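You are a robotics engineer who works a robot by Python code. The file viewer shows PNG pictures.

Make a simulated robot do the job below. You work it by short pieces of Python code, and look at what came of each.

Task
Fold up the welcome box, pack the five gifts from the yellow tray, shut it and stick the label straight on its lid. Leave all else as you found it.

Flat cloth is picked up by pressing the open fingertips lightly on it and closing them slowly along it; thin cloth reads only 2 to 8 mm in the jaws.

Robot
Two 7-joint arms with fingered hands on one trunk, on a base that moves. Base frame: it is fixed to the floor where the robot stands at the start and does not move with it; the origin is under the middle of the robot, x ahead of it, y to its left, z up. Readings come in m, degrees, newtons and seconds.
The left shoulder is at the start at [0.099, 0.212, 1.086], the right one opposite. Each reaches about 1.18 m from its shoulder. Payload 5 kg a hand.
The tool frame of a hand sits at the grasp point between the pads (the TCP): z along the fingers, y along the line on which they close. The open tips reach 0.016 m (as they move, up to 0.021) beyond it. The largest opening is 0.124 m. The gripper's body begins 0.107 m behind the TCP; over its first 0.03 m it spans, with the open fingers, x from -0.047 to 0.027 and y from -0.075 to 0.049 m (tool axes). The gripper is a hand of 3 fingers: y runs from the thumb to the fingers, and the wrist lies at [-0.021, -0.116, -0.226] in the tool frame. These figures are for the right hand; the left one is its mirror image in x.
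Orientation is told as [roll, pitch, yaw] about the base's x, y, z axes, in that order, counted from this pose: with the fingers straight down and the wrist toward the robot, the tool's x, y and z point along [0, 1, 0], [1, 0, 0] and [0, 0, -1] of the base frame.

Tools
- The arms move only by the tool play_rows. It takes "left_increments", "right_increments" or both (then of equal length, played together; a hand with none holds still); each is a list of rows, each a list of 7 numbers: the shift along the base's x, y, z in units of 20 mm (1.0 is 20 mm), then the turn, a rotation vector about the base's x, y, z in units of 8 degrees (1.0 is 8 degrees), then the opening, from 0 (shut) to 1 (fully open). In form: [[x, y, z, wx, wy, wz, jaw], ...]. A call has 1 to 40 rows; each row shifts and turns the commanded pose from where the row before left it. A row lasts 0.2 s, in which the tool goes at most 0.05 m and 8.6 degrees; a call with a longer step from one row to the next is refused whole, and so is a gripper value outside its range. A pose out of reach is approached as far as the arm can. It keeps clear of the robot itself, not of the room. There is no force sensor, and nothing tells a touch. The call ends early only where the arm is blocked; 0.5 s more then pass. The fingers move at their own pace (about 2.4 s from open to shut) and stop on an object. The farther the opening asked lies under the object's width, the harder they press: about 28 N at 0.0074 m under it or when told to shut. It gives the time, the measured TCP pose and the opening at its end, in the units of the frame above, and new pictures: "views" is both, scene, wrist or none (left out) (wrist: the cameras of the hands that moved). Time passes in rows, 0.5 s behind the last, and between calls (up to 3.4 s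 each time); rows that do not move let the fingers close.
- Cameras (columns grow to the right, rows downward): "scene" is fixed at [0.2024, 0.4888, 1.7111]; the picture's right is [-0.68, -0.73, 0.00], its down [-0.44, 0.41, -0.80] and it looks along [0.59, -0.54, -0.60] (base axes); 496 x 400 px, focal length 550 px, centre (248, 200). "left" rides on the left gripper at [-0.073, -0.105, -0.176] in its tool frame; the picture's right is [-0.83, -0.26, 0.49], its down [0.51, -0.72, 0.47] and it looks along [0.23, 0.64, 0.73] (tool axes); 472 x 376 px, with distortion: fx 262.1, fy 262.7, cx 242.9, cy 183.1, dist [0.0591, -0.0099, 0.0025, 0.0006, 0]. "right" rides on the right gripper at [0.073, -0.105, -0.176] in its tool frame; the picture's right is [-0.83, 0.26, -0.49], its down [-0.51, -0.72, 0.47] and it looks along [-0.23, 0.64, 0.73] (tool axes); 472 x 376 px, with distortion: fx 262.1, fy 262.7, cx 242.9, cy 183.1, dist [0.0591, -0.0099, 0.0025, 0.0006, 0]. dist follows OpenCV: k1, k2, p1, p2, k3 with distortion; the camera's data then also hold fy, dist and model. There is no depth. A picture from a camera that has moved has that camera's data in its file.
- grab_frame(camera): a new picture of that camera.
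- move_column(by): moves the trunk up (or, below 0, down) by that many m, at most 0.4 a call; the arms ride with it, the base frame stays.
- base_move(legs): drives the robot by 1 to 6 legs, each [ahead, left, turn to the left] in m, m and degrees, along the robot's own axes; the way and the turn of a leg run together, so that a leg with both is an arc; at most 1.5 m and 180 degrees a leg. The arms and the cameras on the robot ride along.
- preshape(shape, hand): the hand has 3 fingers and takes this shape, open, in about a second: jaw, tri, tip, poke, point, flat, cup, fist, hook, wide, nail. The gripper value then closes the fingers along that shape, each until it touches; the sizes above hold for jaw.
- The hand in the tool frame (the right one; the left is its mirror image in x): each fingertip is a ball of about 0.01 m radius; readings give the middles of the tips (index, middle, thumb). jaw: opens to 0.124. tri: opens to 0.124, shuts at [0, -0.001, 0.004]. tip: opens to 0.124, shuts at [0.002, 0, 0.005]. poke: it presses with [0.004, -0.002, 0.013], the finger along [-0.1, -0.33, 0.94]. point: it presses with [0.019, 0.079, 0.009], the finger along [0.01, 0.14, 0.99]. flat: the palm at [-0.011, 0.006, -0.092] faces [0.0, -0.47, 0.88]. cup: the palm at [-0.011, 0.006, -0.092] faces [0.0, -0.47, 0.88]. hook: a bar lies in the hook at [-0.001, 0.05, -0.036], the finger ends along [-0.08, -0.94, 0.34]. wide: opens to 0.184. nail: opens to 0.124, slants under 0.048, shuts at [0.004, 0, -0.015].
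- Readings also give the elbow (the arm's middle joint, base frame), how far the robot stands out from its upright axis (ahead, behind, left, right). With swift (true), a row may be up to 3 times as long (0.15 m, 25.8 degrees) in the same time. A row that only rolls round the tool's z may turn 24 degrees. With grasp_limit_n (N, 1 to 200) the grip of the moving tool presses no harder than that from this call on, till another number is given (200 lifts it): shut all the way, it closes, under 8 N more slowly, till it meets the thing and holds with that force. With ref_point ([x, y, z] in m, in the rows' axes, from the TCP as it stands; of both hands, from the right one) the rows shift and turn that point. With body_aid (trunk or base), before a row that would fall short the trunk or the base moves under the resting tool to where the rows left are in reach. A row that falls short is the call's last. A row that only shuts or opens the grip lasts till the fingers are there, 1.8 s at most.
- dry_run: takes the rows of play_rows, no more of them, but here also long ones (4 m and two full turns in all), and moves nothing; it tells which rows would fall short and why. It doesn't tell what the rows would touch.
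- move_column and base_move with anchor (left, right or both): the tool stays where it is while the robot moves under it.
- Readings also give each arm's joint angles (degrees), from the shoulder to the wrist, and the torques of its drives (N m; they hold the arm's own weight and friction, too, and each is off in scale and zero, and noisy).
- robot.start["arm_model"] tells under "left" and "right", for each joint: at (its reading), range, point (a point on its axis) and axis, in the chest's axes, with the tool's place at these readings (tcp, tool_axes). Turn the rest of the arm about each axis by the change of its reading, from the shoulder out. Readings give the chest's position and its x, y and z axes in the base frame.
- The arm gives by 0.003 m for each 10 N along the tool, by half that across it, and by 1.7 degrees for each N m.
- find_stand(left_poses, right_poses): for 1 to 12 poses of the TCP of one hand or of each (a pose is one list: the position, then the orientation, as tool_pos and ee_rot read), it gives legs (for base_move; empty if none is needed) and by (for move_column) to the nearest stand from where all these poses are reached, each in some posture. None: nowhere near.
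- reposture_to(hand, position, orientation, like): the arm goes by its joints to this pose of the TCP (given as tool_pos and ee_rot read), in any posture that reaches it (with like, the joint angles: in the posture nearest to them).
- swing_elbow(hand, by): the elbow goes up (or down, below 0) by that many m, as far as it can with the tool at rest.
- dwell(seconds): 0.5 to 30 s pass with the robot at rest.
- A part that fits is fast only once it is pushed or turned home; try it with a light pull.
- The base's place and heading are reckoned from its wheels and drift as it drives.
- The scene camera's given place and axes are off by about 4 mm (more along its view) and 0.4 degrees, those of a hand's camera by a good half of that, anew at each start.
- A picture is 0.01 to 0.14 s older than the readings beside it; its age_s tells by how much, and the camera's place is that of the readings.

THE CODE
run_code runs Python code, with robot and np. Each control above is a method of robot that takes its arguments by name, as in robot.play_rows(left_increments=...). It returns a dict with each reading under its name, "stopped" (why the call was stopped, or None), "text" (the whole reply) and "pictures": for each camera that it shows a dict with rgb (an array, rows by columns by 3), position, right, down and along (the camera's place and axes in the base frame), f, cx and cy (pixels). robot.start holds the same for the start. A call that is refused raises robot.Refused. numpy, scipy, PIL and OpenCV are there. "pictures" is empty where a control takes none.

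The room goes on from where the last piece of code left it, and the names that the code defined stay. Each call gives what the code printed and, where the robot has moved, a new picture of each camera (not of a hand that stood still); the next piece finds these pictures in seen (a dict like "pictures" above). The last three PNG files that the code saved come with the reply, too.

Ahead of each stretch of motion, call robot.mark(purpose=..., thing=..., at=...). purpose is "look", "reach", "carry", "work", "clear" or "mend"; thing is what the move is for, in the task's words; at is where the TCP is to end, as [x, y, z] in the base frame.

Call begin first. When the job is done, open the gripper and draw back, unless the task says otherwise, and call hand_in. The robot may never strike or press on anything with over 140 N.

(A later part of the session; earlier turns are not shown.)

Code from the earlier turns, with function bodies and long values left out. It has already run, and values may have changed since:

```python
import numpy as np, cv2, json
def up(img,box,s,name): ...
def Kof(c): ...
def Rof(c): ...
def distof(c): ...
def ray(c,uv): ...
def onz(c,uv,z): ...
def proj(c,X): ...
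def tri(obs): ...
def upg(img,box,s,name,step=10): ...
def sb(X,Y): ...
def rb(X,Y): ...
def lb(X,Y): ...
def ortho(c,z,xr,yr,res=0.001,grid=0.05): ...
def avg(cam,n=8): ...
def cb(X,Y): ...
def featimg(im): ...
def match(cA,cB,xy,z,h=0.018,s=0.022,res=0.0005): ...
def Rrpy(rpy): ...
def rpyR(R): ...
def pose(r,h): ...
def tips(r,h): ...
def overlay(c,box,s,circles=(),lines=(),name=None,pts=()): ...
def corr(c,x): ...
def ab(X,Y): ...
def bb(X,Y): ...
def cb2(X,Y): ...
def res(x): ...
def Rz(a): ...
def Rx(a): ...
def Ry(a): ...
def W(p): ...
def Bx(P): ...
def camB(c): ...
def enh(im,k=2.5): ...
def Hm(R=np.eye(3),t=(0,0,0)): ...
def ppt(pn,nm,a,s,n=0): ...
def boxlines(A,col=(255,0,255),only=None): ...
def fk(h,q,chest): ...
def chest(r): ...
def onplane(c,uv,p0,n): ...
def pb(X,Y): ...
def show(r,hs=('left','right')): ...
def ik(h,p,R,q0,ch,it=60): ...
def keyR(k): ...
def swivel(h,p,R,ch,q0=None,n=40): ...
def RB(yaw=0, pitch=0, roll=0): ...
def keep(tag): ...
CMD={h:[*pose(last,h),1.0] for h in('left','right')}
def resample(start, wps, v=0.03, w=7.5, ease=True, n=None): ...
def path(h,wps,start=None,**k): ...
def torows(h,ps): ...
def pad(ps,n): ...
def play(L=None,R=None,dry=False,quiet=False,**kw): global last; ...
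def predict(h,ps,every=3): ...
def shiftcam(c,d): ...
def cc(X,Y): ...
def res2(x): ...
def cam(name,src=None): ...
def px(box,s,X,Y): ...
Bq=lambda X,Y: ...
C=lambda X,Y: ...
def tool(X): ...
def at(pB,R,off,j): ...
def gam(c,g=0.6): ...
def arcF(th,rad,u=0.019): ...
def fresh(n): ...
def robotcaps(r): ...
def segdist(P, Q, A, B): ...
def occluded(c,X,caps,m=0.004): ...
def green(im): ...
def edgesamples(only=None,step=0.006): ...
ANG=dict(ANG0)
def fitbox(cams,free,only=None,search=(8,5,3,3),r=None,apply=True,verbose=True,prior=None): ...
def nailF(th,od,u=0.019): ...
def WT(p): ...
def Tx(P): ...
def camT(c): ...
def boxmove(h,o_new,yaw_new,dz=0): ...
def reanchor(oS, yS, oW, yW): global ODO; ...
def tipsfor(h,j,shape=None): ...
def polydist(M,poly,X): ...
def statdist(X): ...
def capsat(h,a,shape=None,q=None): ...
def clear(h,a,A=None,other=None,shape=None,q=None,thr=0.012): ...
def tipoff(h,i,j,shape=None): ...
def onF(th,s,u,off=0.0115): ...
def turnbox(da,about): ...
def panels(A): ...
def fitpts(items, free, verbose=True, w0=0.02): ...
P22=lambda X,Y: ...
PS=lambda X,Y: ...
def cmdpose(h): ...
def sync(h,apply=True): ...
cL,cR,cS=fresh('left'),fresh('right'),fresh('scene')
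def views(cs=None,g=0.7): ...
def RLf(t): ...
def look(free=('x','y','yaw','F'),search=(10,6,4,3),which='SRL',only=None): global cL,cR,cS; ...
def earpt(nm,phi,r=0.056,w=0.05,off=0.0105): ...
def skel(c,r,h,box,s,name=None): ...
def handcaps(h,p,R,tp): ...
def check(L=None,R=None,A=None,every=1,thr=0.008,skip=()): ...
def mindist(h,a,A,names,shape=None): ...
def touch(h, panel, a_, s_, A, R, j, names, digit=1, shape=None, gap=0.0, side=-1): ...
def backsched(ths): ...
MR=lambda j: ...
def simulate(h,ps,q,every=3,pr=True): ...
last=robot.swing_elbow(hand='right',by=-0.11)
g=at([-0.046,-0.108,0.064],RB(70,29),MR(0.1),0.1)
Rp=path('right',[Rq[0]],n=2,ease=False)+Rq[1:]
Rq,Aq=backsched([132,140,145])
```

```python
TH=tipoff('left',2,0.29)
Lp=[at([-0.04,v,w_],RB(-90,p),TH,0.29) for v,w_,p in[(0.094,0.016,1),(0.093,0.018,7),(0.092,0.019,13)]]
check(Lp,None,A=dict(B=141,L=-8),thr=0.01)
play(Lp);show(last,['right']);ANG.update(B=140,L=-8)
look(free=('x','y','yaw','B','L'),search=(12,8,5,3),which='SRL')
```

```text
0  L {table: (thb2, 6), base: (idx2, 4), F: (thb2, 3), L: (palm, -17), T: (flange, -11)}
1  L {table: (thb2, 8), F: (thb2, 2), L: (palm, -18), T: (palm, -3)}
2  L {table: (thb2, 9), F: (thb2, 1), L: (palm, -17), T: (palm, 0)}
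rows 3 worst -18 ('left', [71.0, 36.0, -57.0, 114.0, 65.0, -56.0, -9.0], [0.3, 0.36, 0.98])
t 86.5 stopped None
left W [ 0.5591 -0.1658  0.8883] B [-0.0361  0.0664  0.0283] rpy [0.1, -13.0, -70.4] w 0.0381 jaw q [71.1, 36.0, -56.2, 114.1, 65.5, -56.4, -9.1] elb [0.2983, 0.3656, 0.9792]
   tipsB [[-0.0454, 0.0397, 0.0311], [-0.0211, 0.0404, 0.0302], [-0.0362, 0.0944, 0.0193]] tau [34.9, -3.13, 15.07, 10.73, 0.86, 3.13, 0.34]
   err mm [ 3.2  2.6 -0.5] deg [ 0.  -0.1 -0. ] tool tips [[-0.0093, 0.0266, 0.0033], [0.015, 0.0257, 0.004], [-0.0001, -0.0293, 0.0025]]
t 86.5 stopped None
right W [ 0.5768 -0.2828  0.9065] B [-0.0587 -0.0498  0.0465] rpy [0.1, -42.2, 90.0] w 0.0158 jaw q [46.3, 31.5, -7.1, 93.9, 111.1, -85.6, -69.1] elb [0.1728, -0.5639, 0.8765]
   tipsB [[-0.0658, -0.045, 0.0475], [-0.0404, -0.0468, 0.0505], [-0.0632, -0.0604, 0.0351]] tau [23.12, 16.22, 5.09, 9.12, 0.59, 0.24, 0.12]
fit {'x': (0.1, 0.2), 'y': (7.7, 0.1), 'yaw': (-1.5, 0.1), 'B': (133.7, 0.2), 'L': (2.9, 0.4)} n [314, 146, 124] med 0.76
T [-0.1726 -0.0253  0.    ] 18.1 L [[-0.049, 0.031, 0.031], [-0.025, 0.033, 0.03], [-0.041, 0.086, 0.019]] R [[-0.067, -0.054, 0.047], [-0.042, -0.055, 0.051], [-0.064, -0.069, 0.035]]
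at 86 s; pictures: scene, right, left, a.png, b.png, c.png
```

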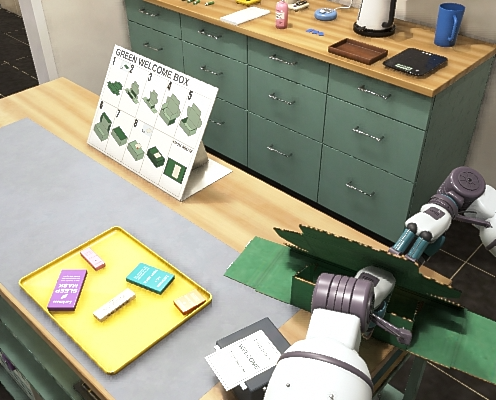

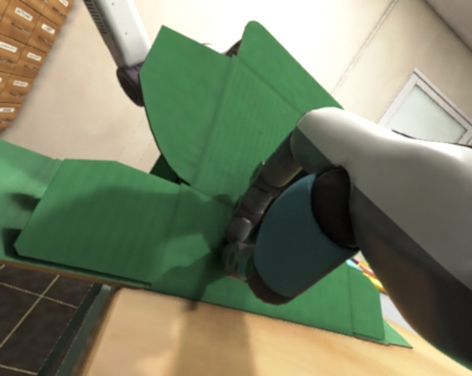

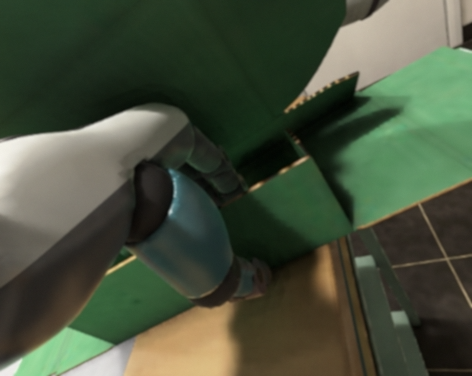

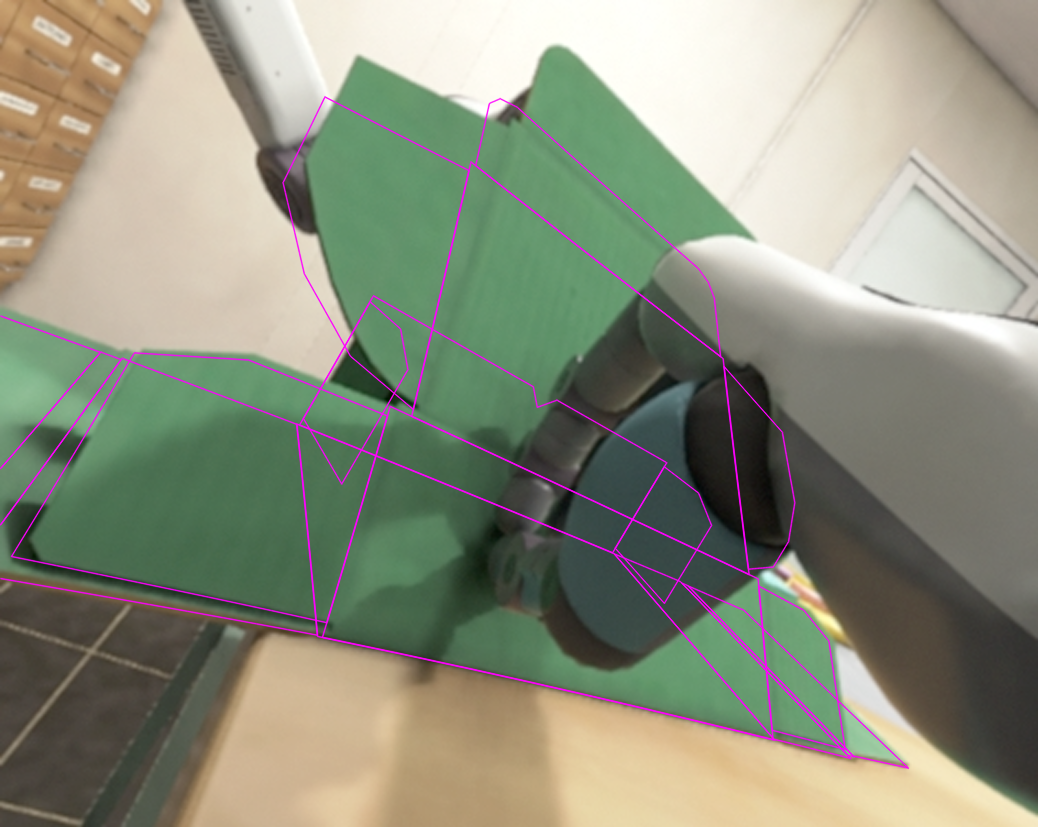

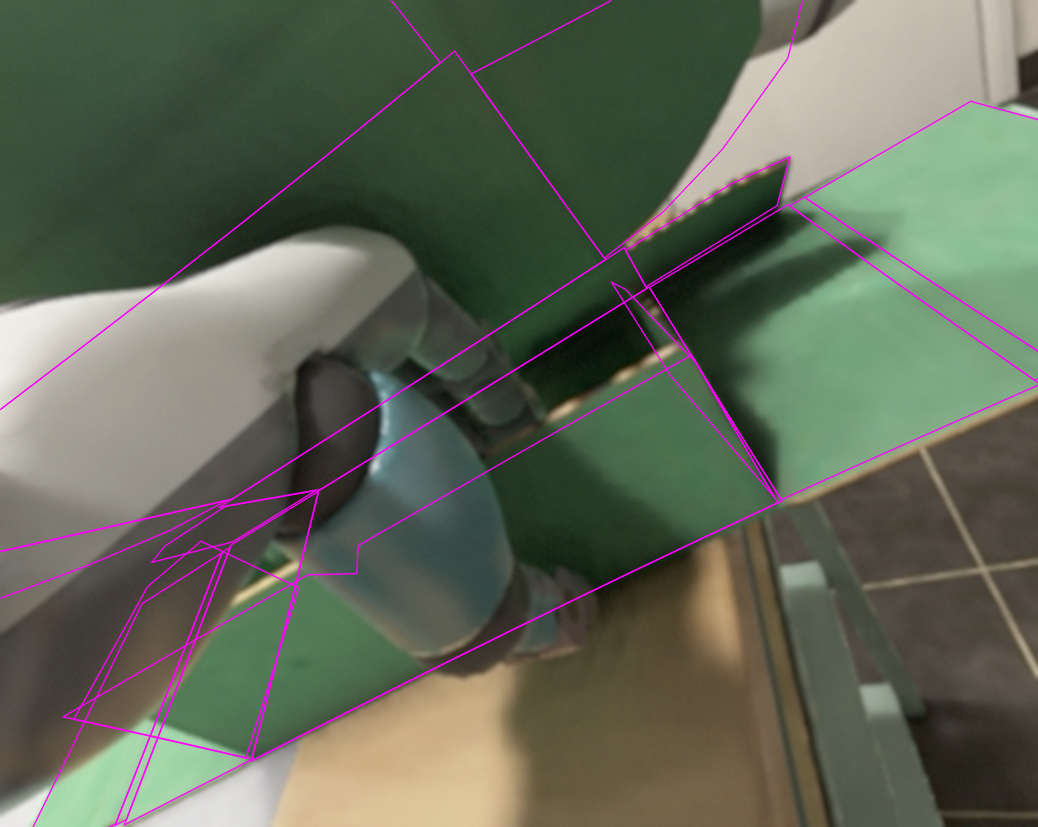

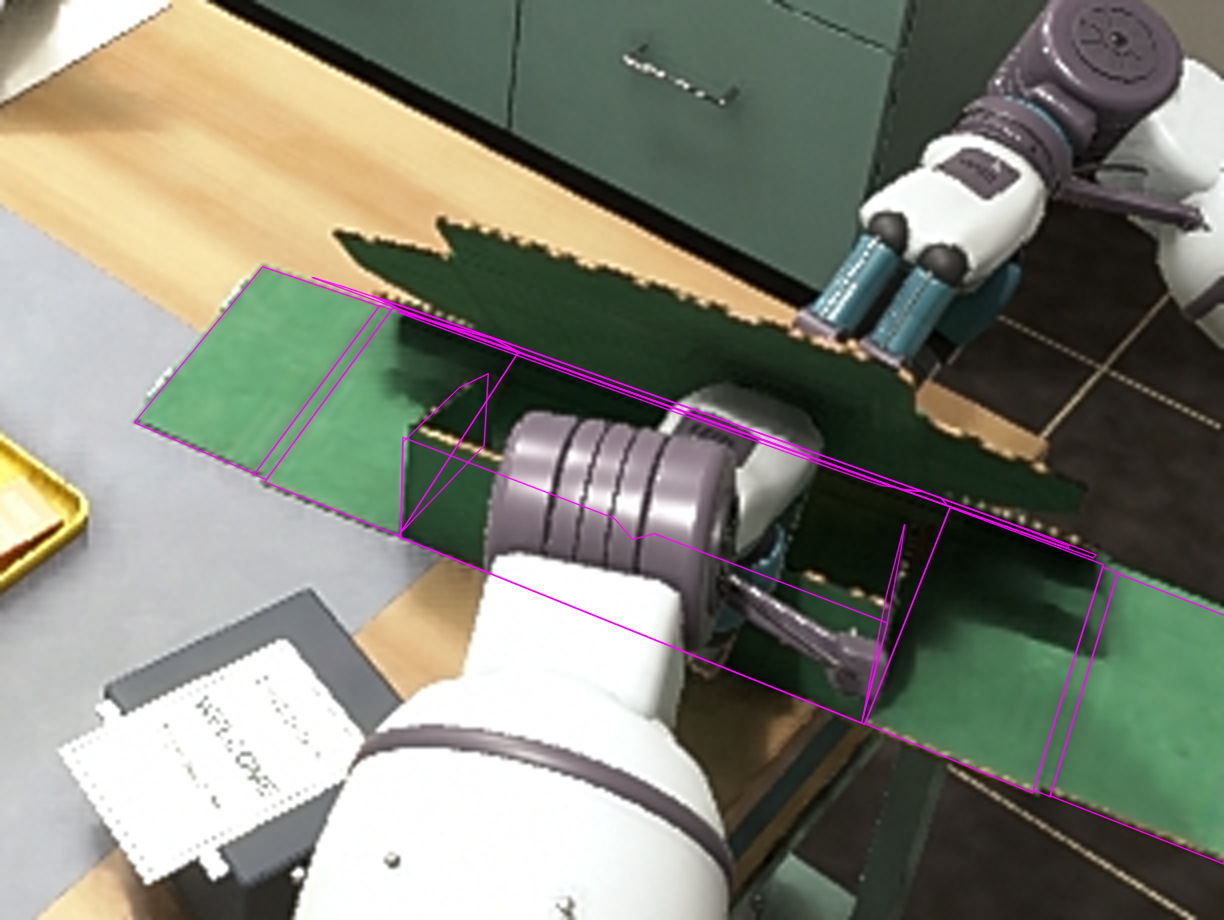

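```python
ANG.update(L=-10,F=92)
p,R=CMD['left'][:2];thp=Bx(p+R@TH)
Lp=[at(thp+[0,0,d],RB(-88.5,pt),TH,0.29) for pt,d in[(19,0.001),(24,0.002),(27,0.002)]]
Rq,Aq=backsched([140,143,146])
play(Lp,Rq);ANG.update(B=140,L=-9)
look(free=('x','y','yaw','B','L','F'),search=(12,8,5,3),which='SRL')
```

```text
t 87.7 stopped None
left W [ 0.5563 -0.1613  0.8968] B [-0.0416  0.0633  0.0368] rpy [0.0, -26.7, -70.2] w 0.0376 jaw q [63.8, 39.7, -51.8, 115.5, 71.4, -42.2, -18.0] elb [0.2534, 0.3902, 0.9572]
   tipsB [[-0.0493, 0.0357, 0.0462], [-0.0258, 0.039, 0.0448], [-0.0404, 0.0932, 0.0176]] tau [31.24, -1.21, 13.45, 11.71, 1.22, 3.29, 0.44]
right W [ 0.5738 -0.2744  0.9076] B [-0.0601 -0.0496  0.0476] rpy [-0.1, -42.1, 88.1] w 0.0175 jaw q [45.0, 31.3, -6.8, 96.0, 109.8, -83.3, -67.9] elb [0.1655, -0.563, 0.8719]
   tipsB [[-0.0676, -0.0461, 0.0488], [-0.0423, -0.0451, 0.053], [-0.0633, -0.0601, 0.0382]] tau [21.53, 12.99, 2.03, 10.57, 1.02, -0.21, 0.49]
   err mm [ 1.5  4.1 -0.2] deg [0.3 0.1 0.2] tool tips [[-0.0085, 0.0287, 0.0039], [0.015, 0.0257, 0.004], [0.002, -0.0353, 0.0037]]
   err mm [ 0.8 -3.   3.2] deg [ 0.1 -0.1 -0.1] tool tips [[0.0082, 0.0014, -0.0004], [-0.0152, 0.0113, 0.0029], [-0.0006, -0.0144, -0.0004]]
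fit {'x': (0.4, 0.1), 'y': (4.1, 0.1), 'yaw': (-0.7, 0.0), 'B': (134.3, 0.2), 'L': (-5.2, 0.3), 'F': (91.1, 0.4)} n [365, 234, 161] med 0.65
T [-0.1719 -0.0212  0.    ] 17.4 L [[-0.051, 0.031, 0.046], [-0.028, 0.035, 0.045], [-0.043, 0.089, 0.018]] R [[-0.069, -0.051, 0.049], [-0.043, -0.049, 0.053], [-0.064, -0.065, 0.038]]
at 88 s; pictures: scene, right, left, a.png, b.png, c.png
```

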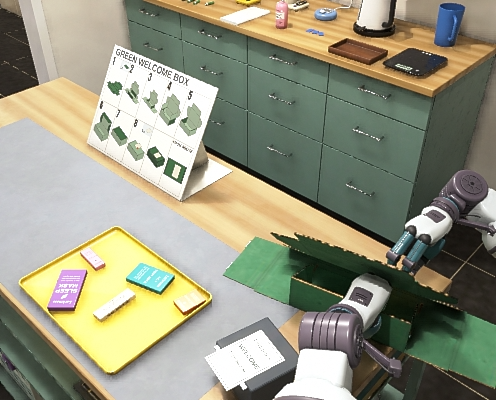

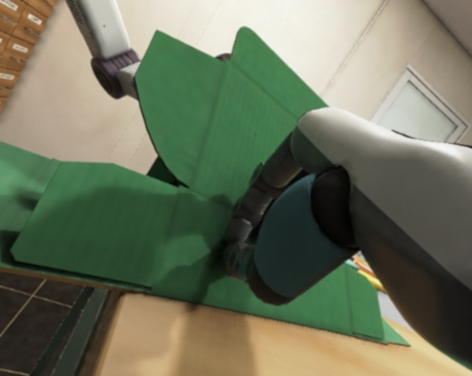

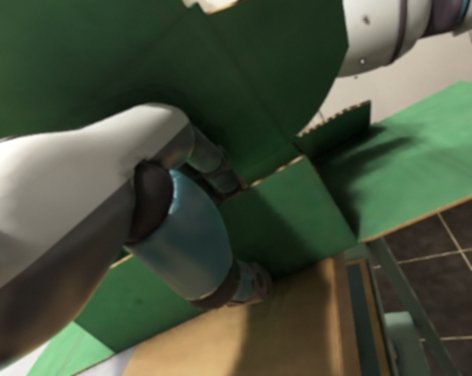

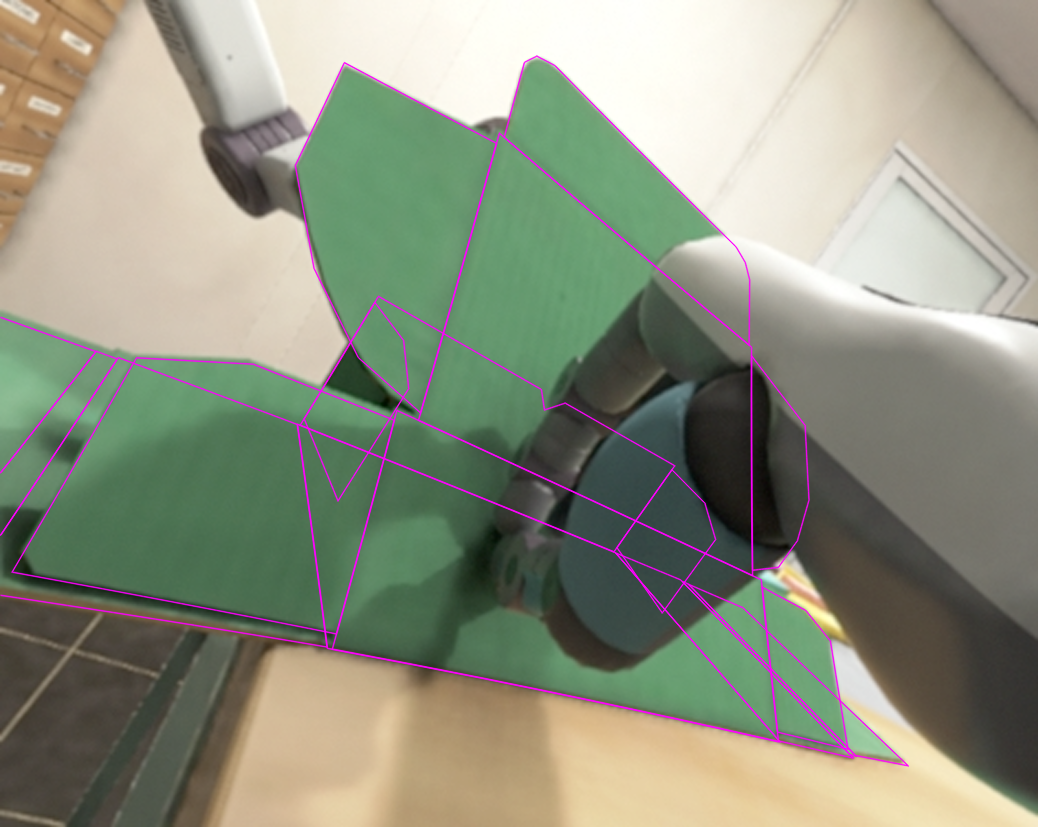

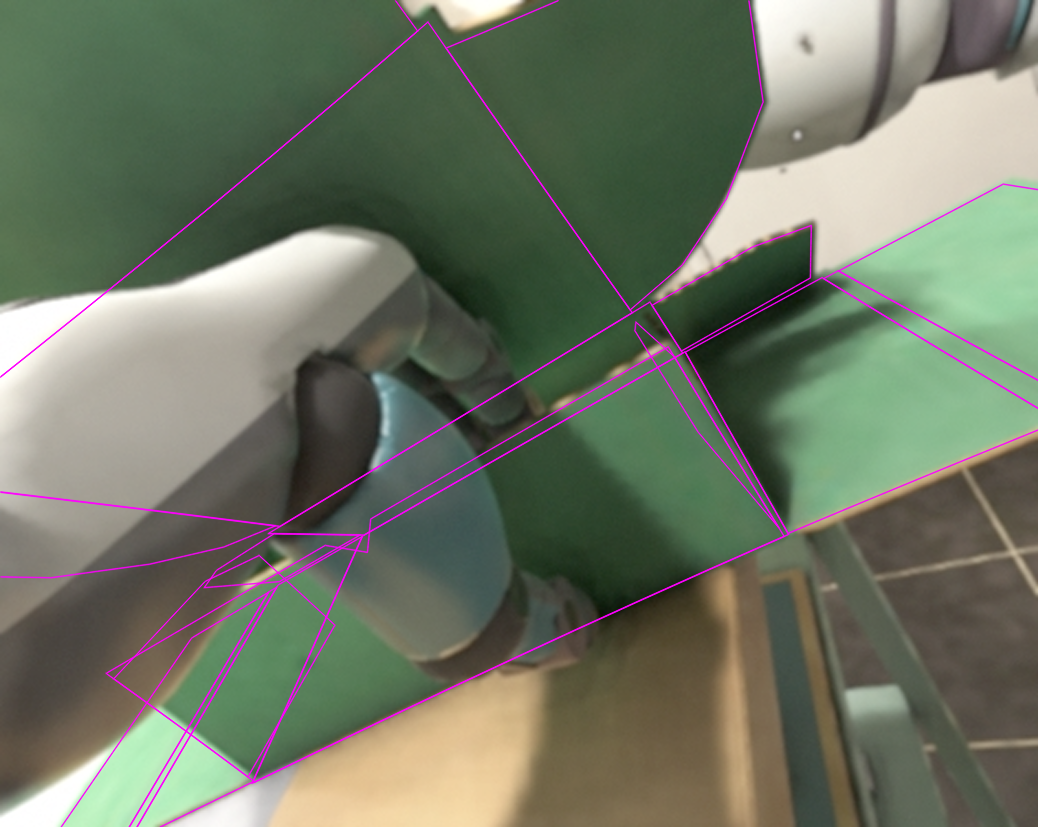

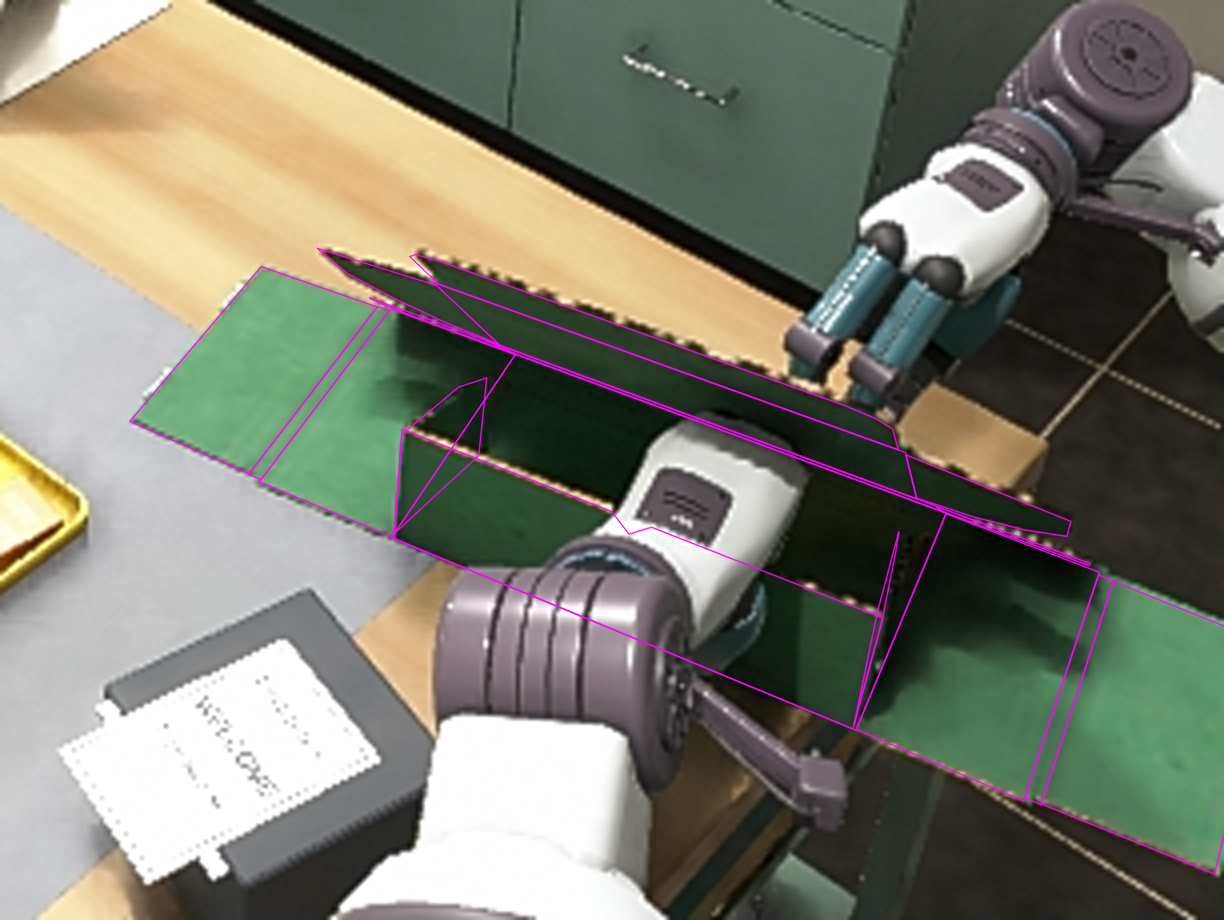

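```python
ANG.update(L=-5,F=90)
def earpose(h,nm,phi,r,w,R,j,digit,A,names=None):
    # ear frame: a along the hinge (up or down), s outward
    pn=panels({**ANG,**A,nm:phi});sg=np.sign(pn[nm][0][2,0])
    return touch(h,nm,sg*w,r,{**A,nm:phi},R,j,names or [nm],digit)
Rq,Aq=backsched([125,110,95])
e0,b=earpose('right','eBn',-10,0.04,0.045,RB(58,38),0.1,1,dict(B=86,L=-3));print(b)
Rp=Rq+path('right',[at([-0.075,-0.108,0.055],RB(66,42),MR(.1),.1),e0],start=Rq[-1],v=0.03)
holdL=at([-0.03,0.0945,0.0165],RB(-90,-4),TH,0.29)
Lp=[tuple(CMD['left'])]+path('left',[(holdL[0]+[0,0,0.006],holdL[1],0.29)],n=5)+[(holdL[0]+[0,0,d],holdL[1],0.29) for d in(0.001,-0.003)]
As=[dict(B=b_,L=-4) for b_ in(125,110,95,88)]
check(Lp,Rp,A=As,thr=0.008,skip=('base',))
sch=[(0,.04,56,38),(20,.043,50,37),(42,.046,42,36),(64,.05,34,34),(86,.053,26,32),(106,.055,18,30),(124,.056,10,28),(138,.056,3,26)]
Re=[earpose('right','eBn',p,r_,0.045,RB(hd,pt),0.1,1,dict(B=86,L=-3))[0] for p,r_,hd,pt in sch]
check([Lp[-1]],Re,A=[dict(B=86,L=-3,eBn=s[0]) for s in sch],thr=0.012,skip=('base','F'))
```

```text
(np.float64(6.139436097475116e-05), 'eBn', 'idx1', array([-0.064,  0.059]))
0  L {F: (thb2, -11)} R {B: (idx2, 0), L: (idx2, 5)}
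1  L {F: (thb2, -8)} R {B: (idx2, 0), L: (idx2, 5)}
2  L {F: (thb2, -4)} R {B: (idx2, 0), L: (idx1, 3)}
3  L {F: (thb2, 0)} R {B: (idx2, -2), L: (idx1, -1)}
4  L {F: (thb2, 3)} R {B: (idx2, 8)}
5  L {table: (idx2, 8), F: (thb2, 4)}
6  L {table: (idx2, 3), F: (thb2, 4)}
7  L {table: (idx2, -1), F: (thb2, 4)}
rows 8 worst -11 ('left', [80.0, 32.0, -62.0, 108.0, 66.0, -72.0, -7.0], [0.35, 0.33, 1.01]) ('right', [24.0, 39.0, 9.0, 110.0, 110.0, -76.0, -65.0], [0.02, -0.62, 0.88])
0  L {table: (idx2, -1)} R {eBn: (idx1, 0), Dn: (mid0, 10)}
1  L {table: (idx2, -1)} R {eBn: (idx1, 0), Dn: (mid0, 0)}
2  L {table: (idx2, -1)} R {eBn: (mid1, 0), Dn: (mid0, 3)}
3  L {table: (idx2, -1)} R {eBn: (mid1, 0), Dn: (palm, 6)}
4  L {table: (idx2, -1)} R {eBn: (mid1, 0)}
5  L {table: (idx2, -1)} R {eFn: (idx2, 10), eBn: (mid1, 0)}
6  L {table: (idx2, -1)} R {eFn: (idx2, -3), eBn: (mid1, 0)}
7  L {table: (idx2, -1)} R {eBn: (mid1, 0)}
rows 8 worst -3 ('left', [80.0, 32.0, -62.0, 108.0, 66.0, -72.0, -7.0], [0.35, 0.33, 1.01]) ('right', [22.0, 16.0, -4.0, 139.0, 22.0, -69.0, -1.0], [0.0, -0.45, 0.79])
at 88 s; pictures: none, as the robot has not moved
```

```python
robot.mark(purpose='reach',thing='near back ear of the welcome box',at=Rp[-1][0].tolist())
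play(Lp,Rp);ANG.update(B=88,L=-3,F=88)
look(free=('x','y','yaw','B','L','F'),search=(12,8,5,3),which='SRL')
```

```text
t 89.8 stopped None
left W [ 0.5686 -0.1522  0.88  ] B [-0.0295  0.064   0.02  ] rpy [-0.2, 3.5, -72.6] w 0.0356 jaw q [80.2, 31.8, -62.2, 108.1, 67.3, -71.6, -7.4] elb [0.3494, 0.3284, 1.0158]
   tipsB [[-0.037, 0.0378, 0.0141], [-0.0142, 0.037, 0.0137], [-0.0293, 0.0932, 0.0173]] tau [28.48, 2.43, 7.97, 5.17, -0.25, -0.85, -0.09]
right W [ 0.4839 -0.371   0.8984] B [-0.1759 -0.1194  0.0384] rpy [0.0, -38.0, 75.4] w 0.0107 jaw q [24.3, 38.5, 9.5, 110.6, 109.5, -76.5, -64.6] elb [0.0237, -0.6197, 0.8783]
   tipsB [[-0.1751, -0.1022, 0.0442], [-0.1547, -0.1144, 0.0452], [-0.1819, -0.1286, 0.0247]] tau [16.23, 23.85, 8.52, 9.12, 1.87, 0.57, 0.37]
   err mm [ 1.  -1.7  5. ] deg [-0.5  0.  -0. ] tool tips [[-0.0075, 0.0265, 0.0043], [0.0153, 0.0273, 0.0046], [0.0002, -0.029, 0.0045]]
   err mm [-0.5  2.1  0.9] deg [ 0.  0. -0.] tool tips [[0.0085, 0.0154, 0.0047], [-0.0153, 0.0164, 0.0042], [0.0002, -0.0171, 0.004]]
fit {'x': (3.1, 0.2), 'y': (-5.2, 0.1), 'yaw': (0.0, 0.0), 'B': (100.0, 0.3), 'L': (-38.3, 0.7), 'F': (91.5, 0.2)} n [265, 144, 140] med 0.76
T [-0.1693 -0.0266  0.    ] 17.4 L [[-0.038, 0.044, 0.014], [-0.016, 0.043, 0.014], [-0.031, 0.099, 0.017]] R [[-0.176, -0.096, 0.044], [-0.156, -0.108, 0.045], [-0.183, -0.123, 0.025]]
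at 90 s; pictures: scene, right, left, a.png, b.png, c.png
```

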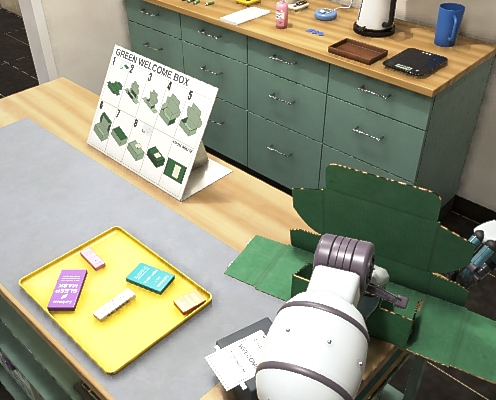

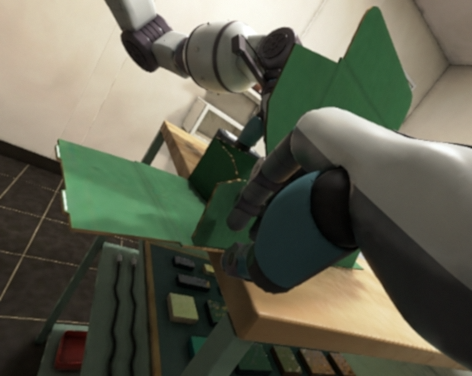

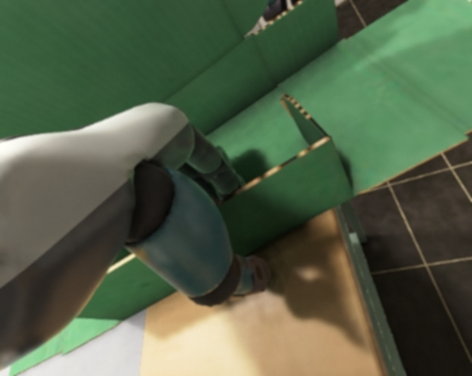

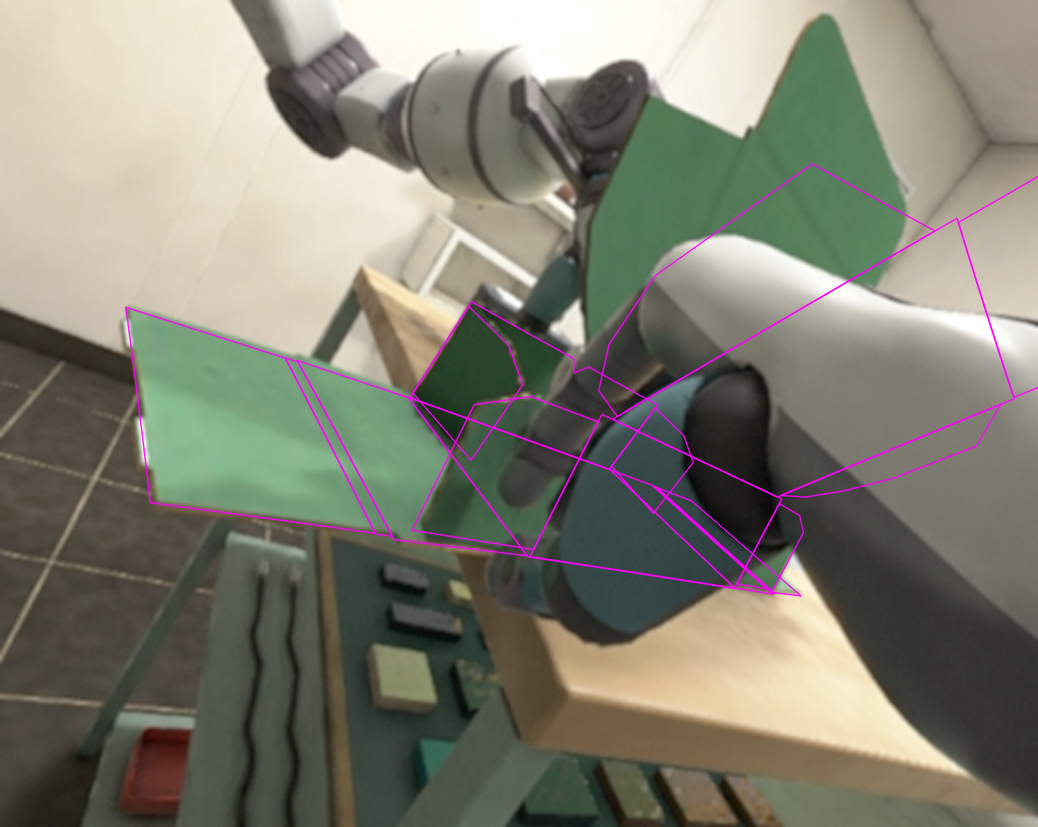

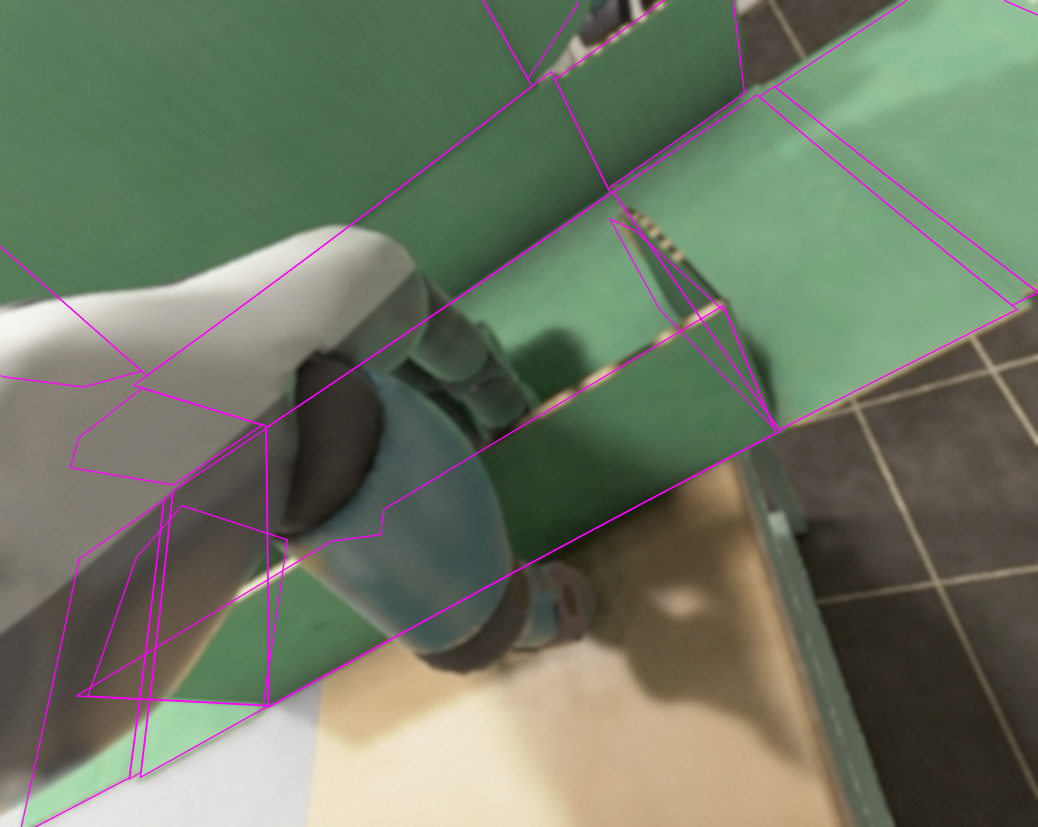

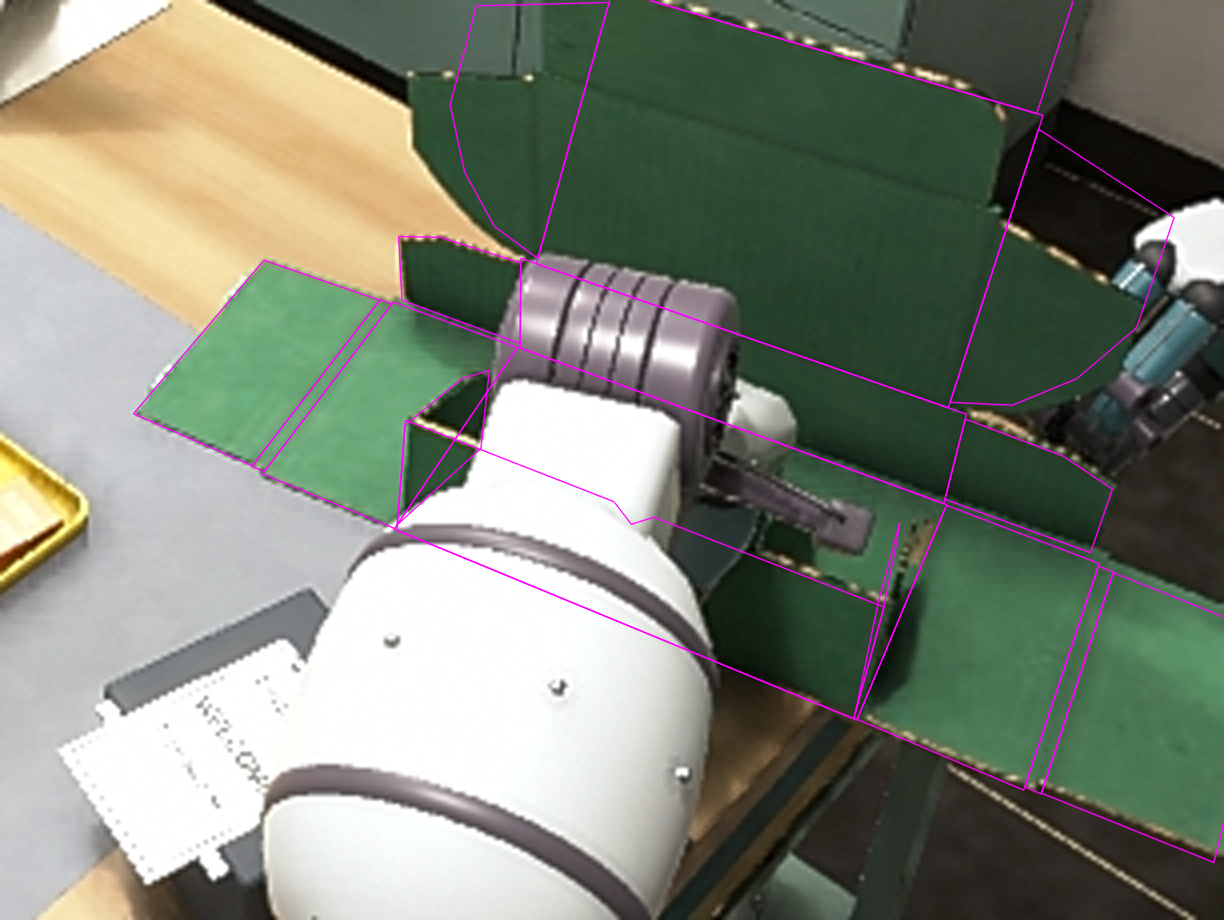

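```python
import inspect
ANG['L']=0
look(free=None)
```

```text
T [-0.1693 -0.0266  0.    ] 17.4 L [[-0.038, 0.044, 0.014], [-0.016, 0.043, 0.014], [-0.031, 0.099, 0.017]] R [[-0.176, -0.096, 0.044], [-0.156, -0.108, 0.045], [-0.183, -0.123, 0.025]]
at 90 s; pictures: a.png, b.png, c.png
```

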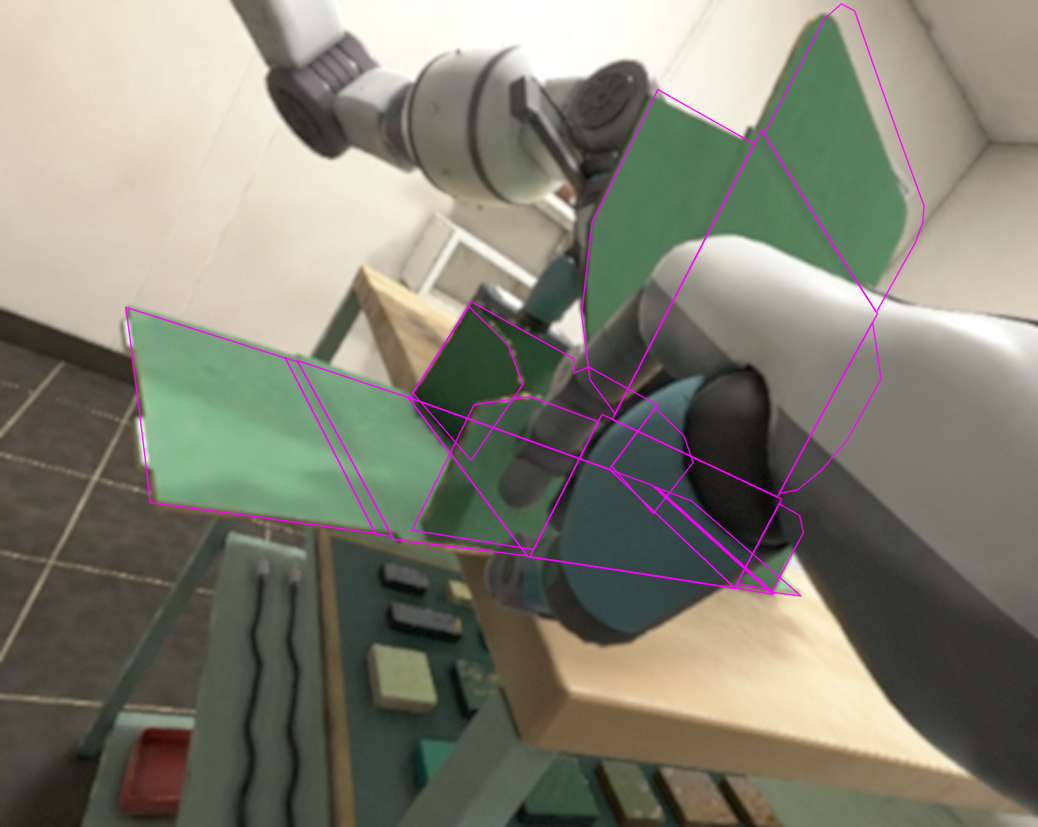

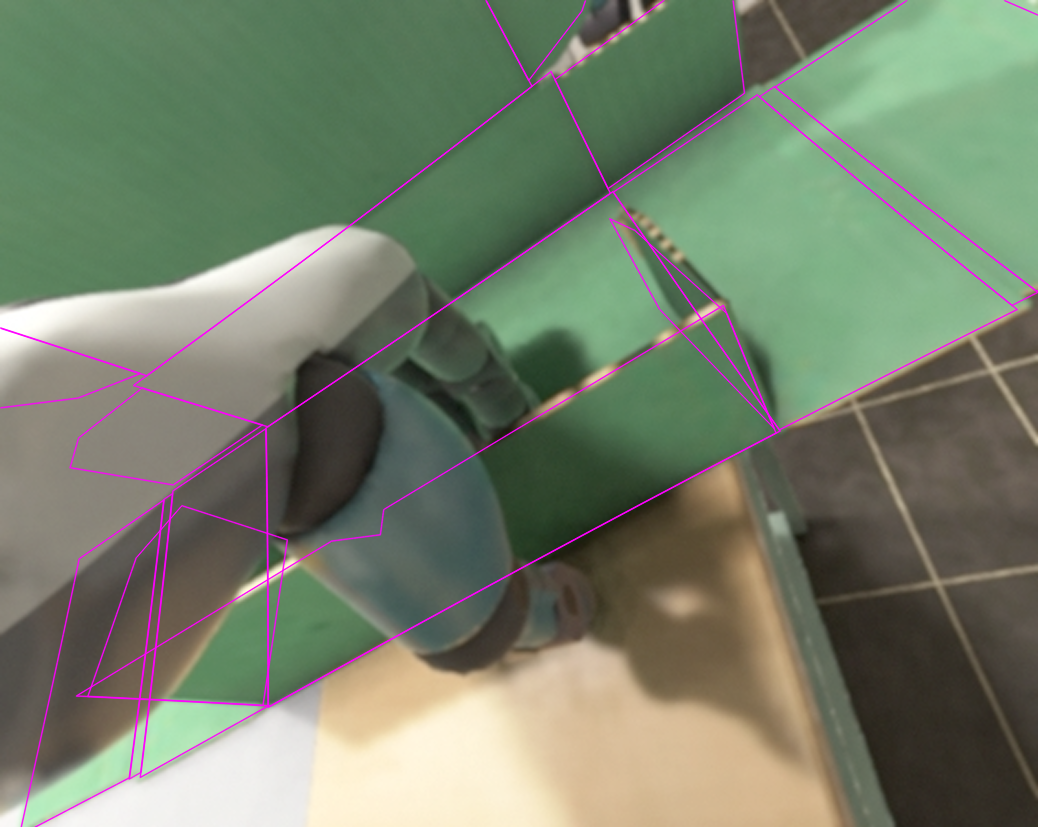

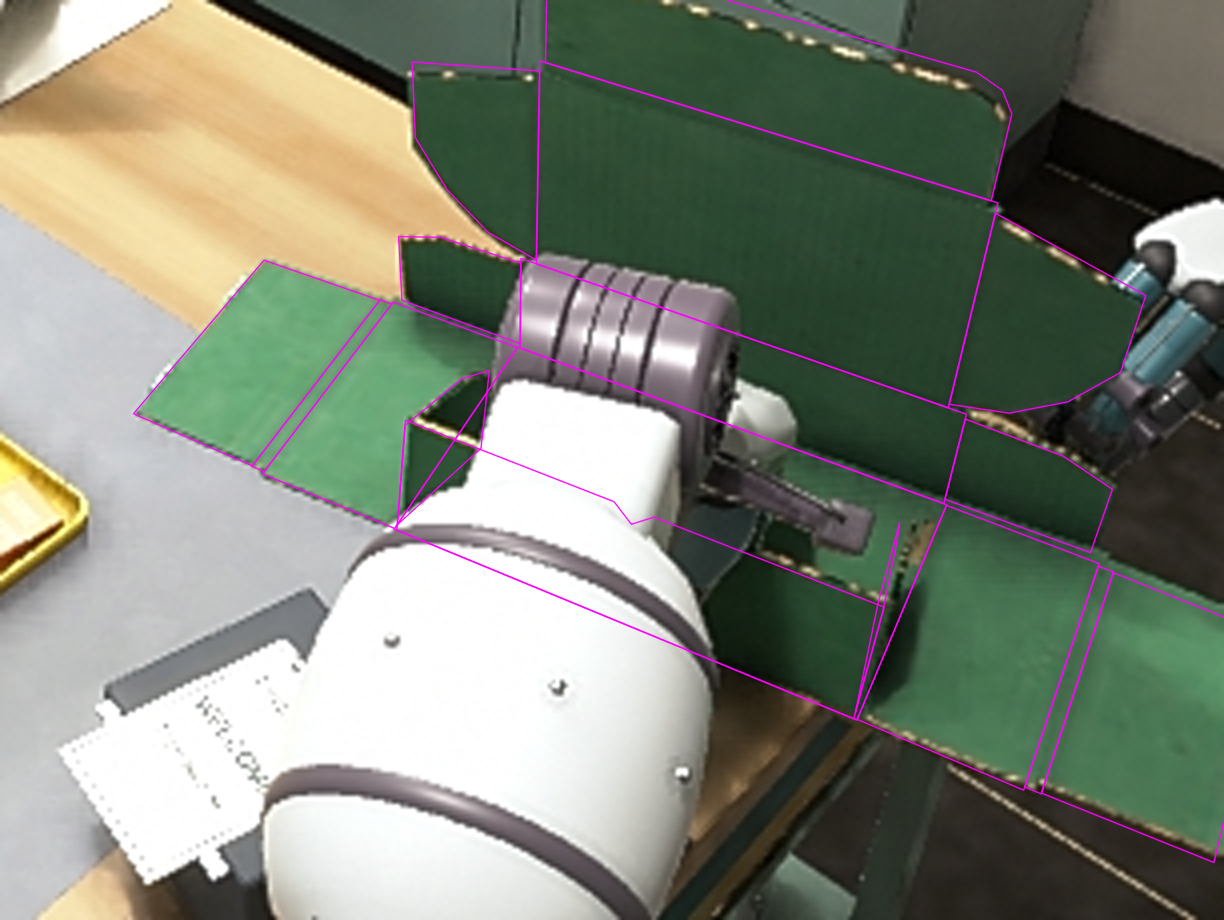

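```python
ANG['eFn']=91
fitbox([cS,cR,cL],['x','y','yaw','F','B','L','T','Sn','eBn'],search=(6,4,3,3))
views()
print(ANG)
up(cL['rgb'],(230,60,400,230),6,'d.png')
```

```text
fit {'x': (-0.4, 0.2), 'y': (-1.0, 0.2), 'yaw': (0.3, 0.1), 'F': (90.5, 0.2), 'B': (101.3, 0.4), 'L': (0.5, 0.6), 'T': (3.2, 0.6), 'Sn': (-0.1, 0.1), 'eBn': (-2.5, 0.5)} n [355, 216, 131] med 0.6
{'F': np.float64(90.51805568653914), 'B': np.float64(101.25827016671745), 'eFn': 91, 'eFf': 101, 'eBn': np.float64(-2.5099307325669624), 'eBf': 0, 'Sn': np.float64(-0.05842764434793102), 'Rn': 0, 'In': 0, 'Sf': 0, 'Rf': 0, 'If': 0, 'L': np.float64(0.4556228077929446), 'T': np.float64(3.168587674787645), 'Dn': 0, 'Df': 0, 'roll': 0, 'pitch': 0, 'lift': 0}
at 90 s; pictures: b.png, c.png, d.png
```

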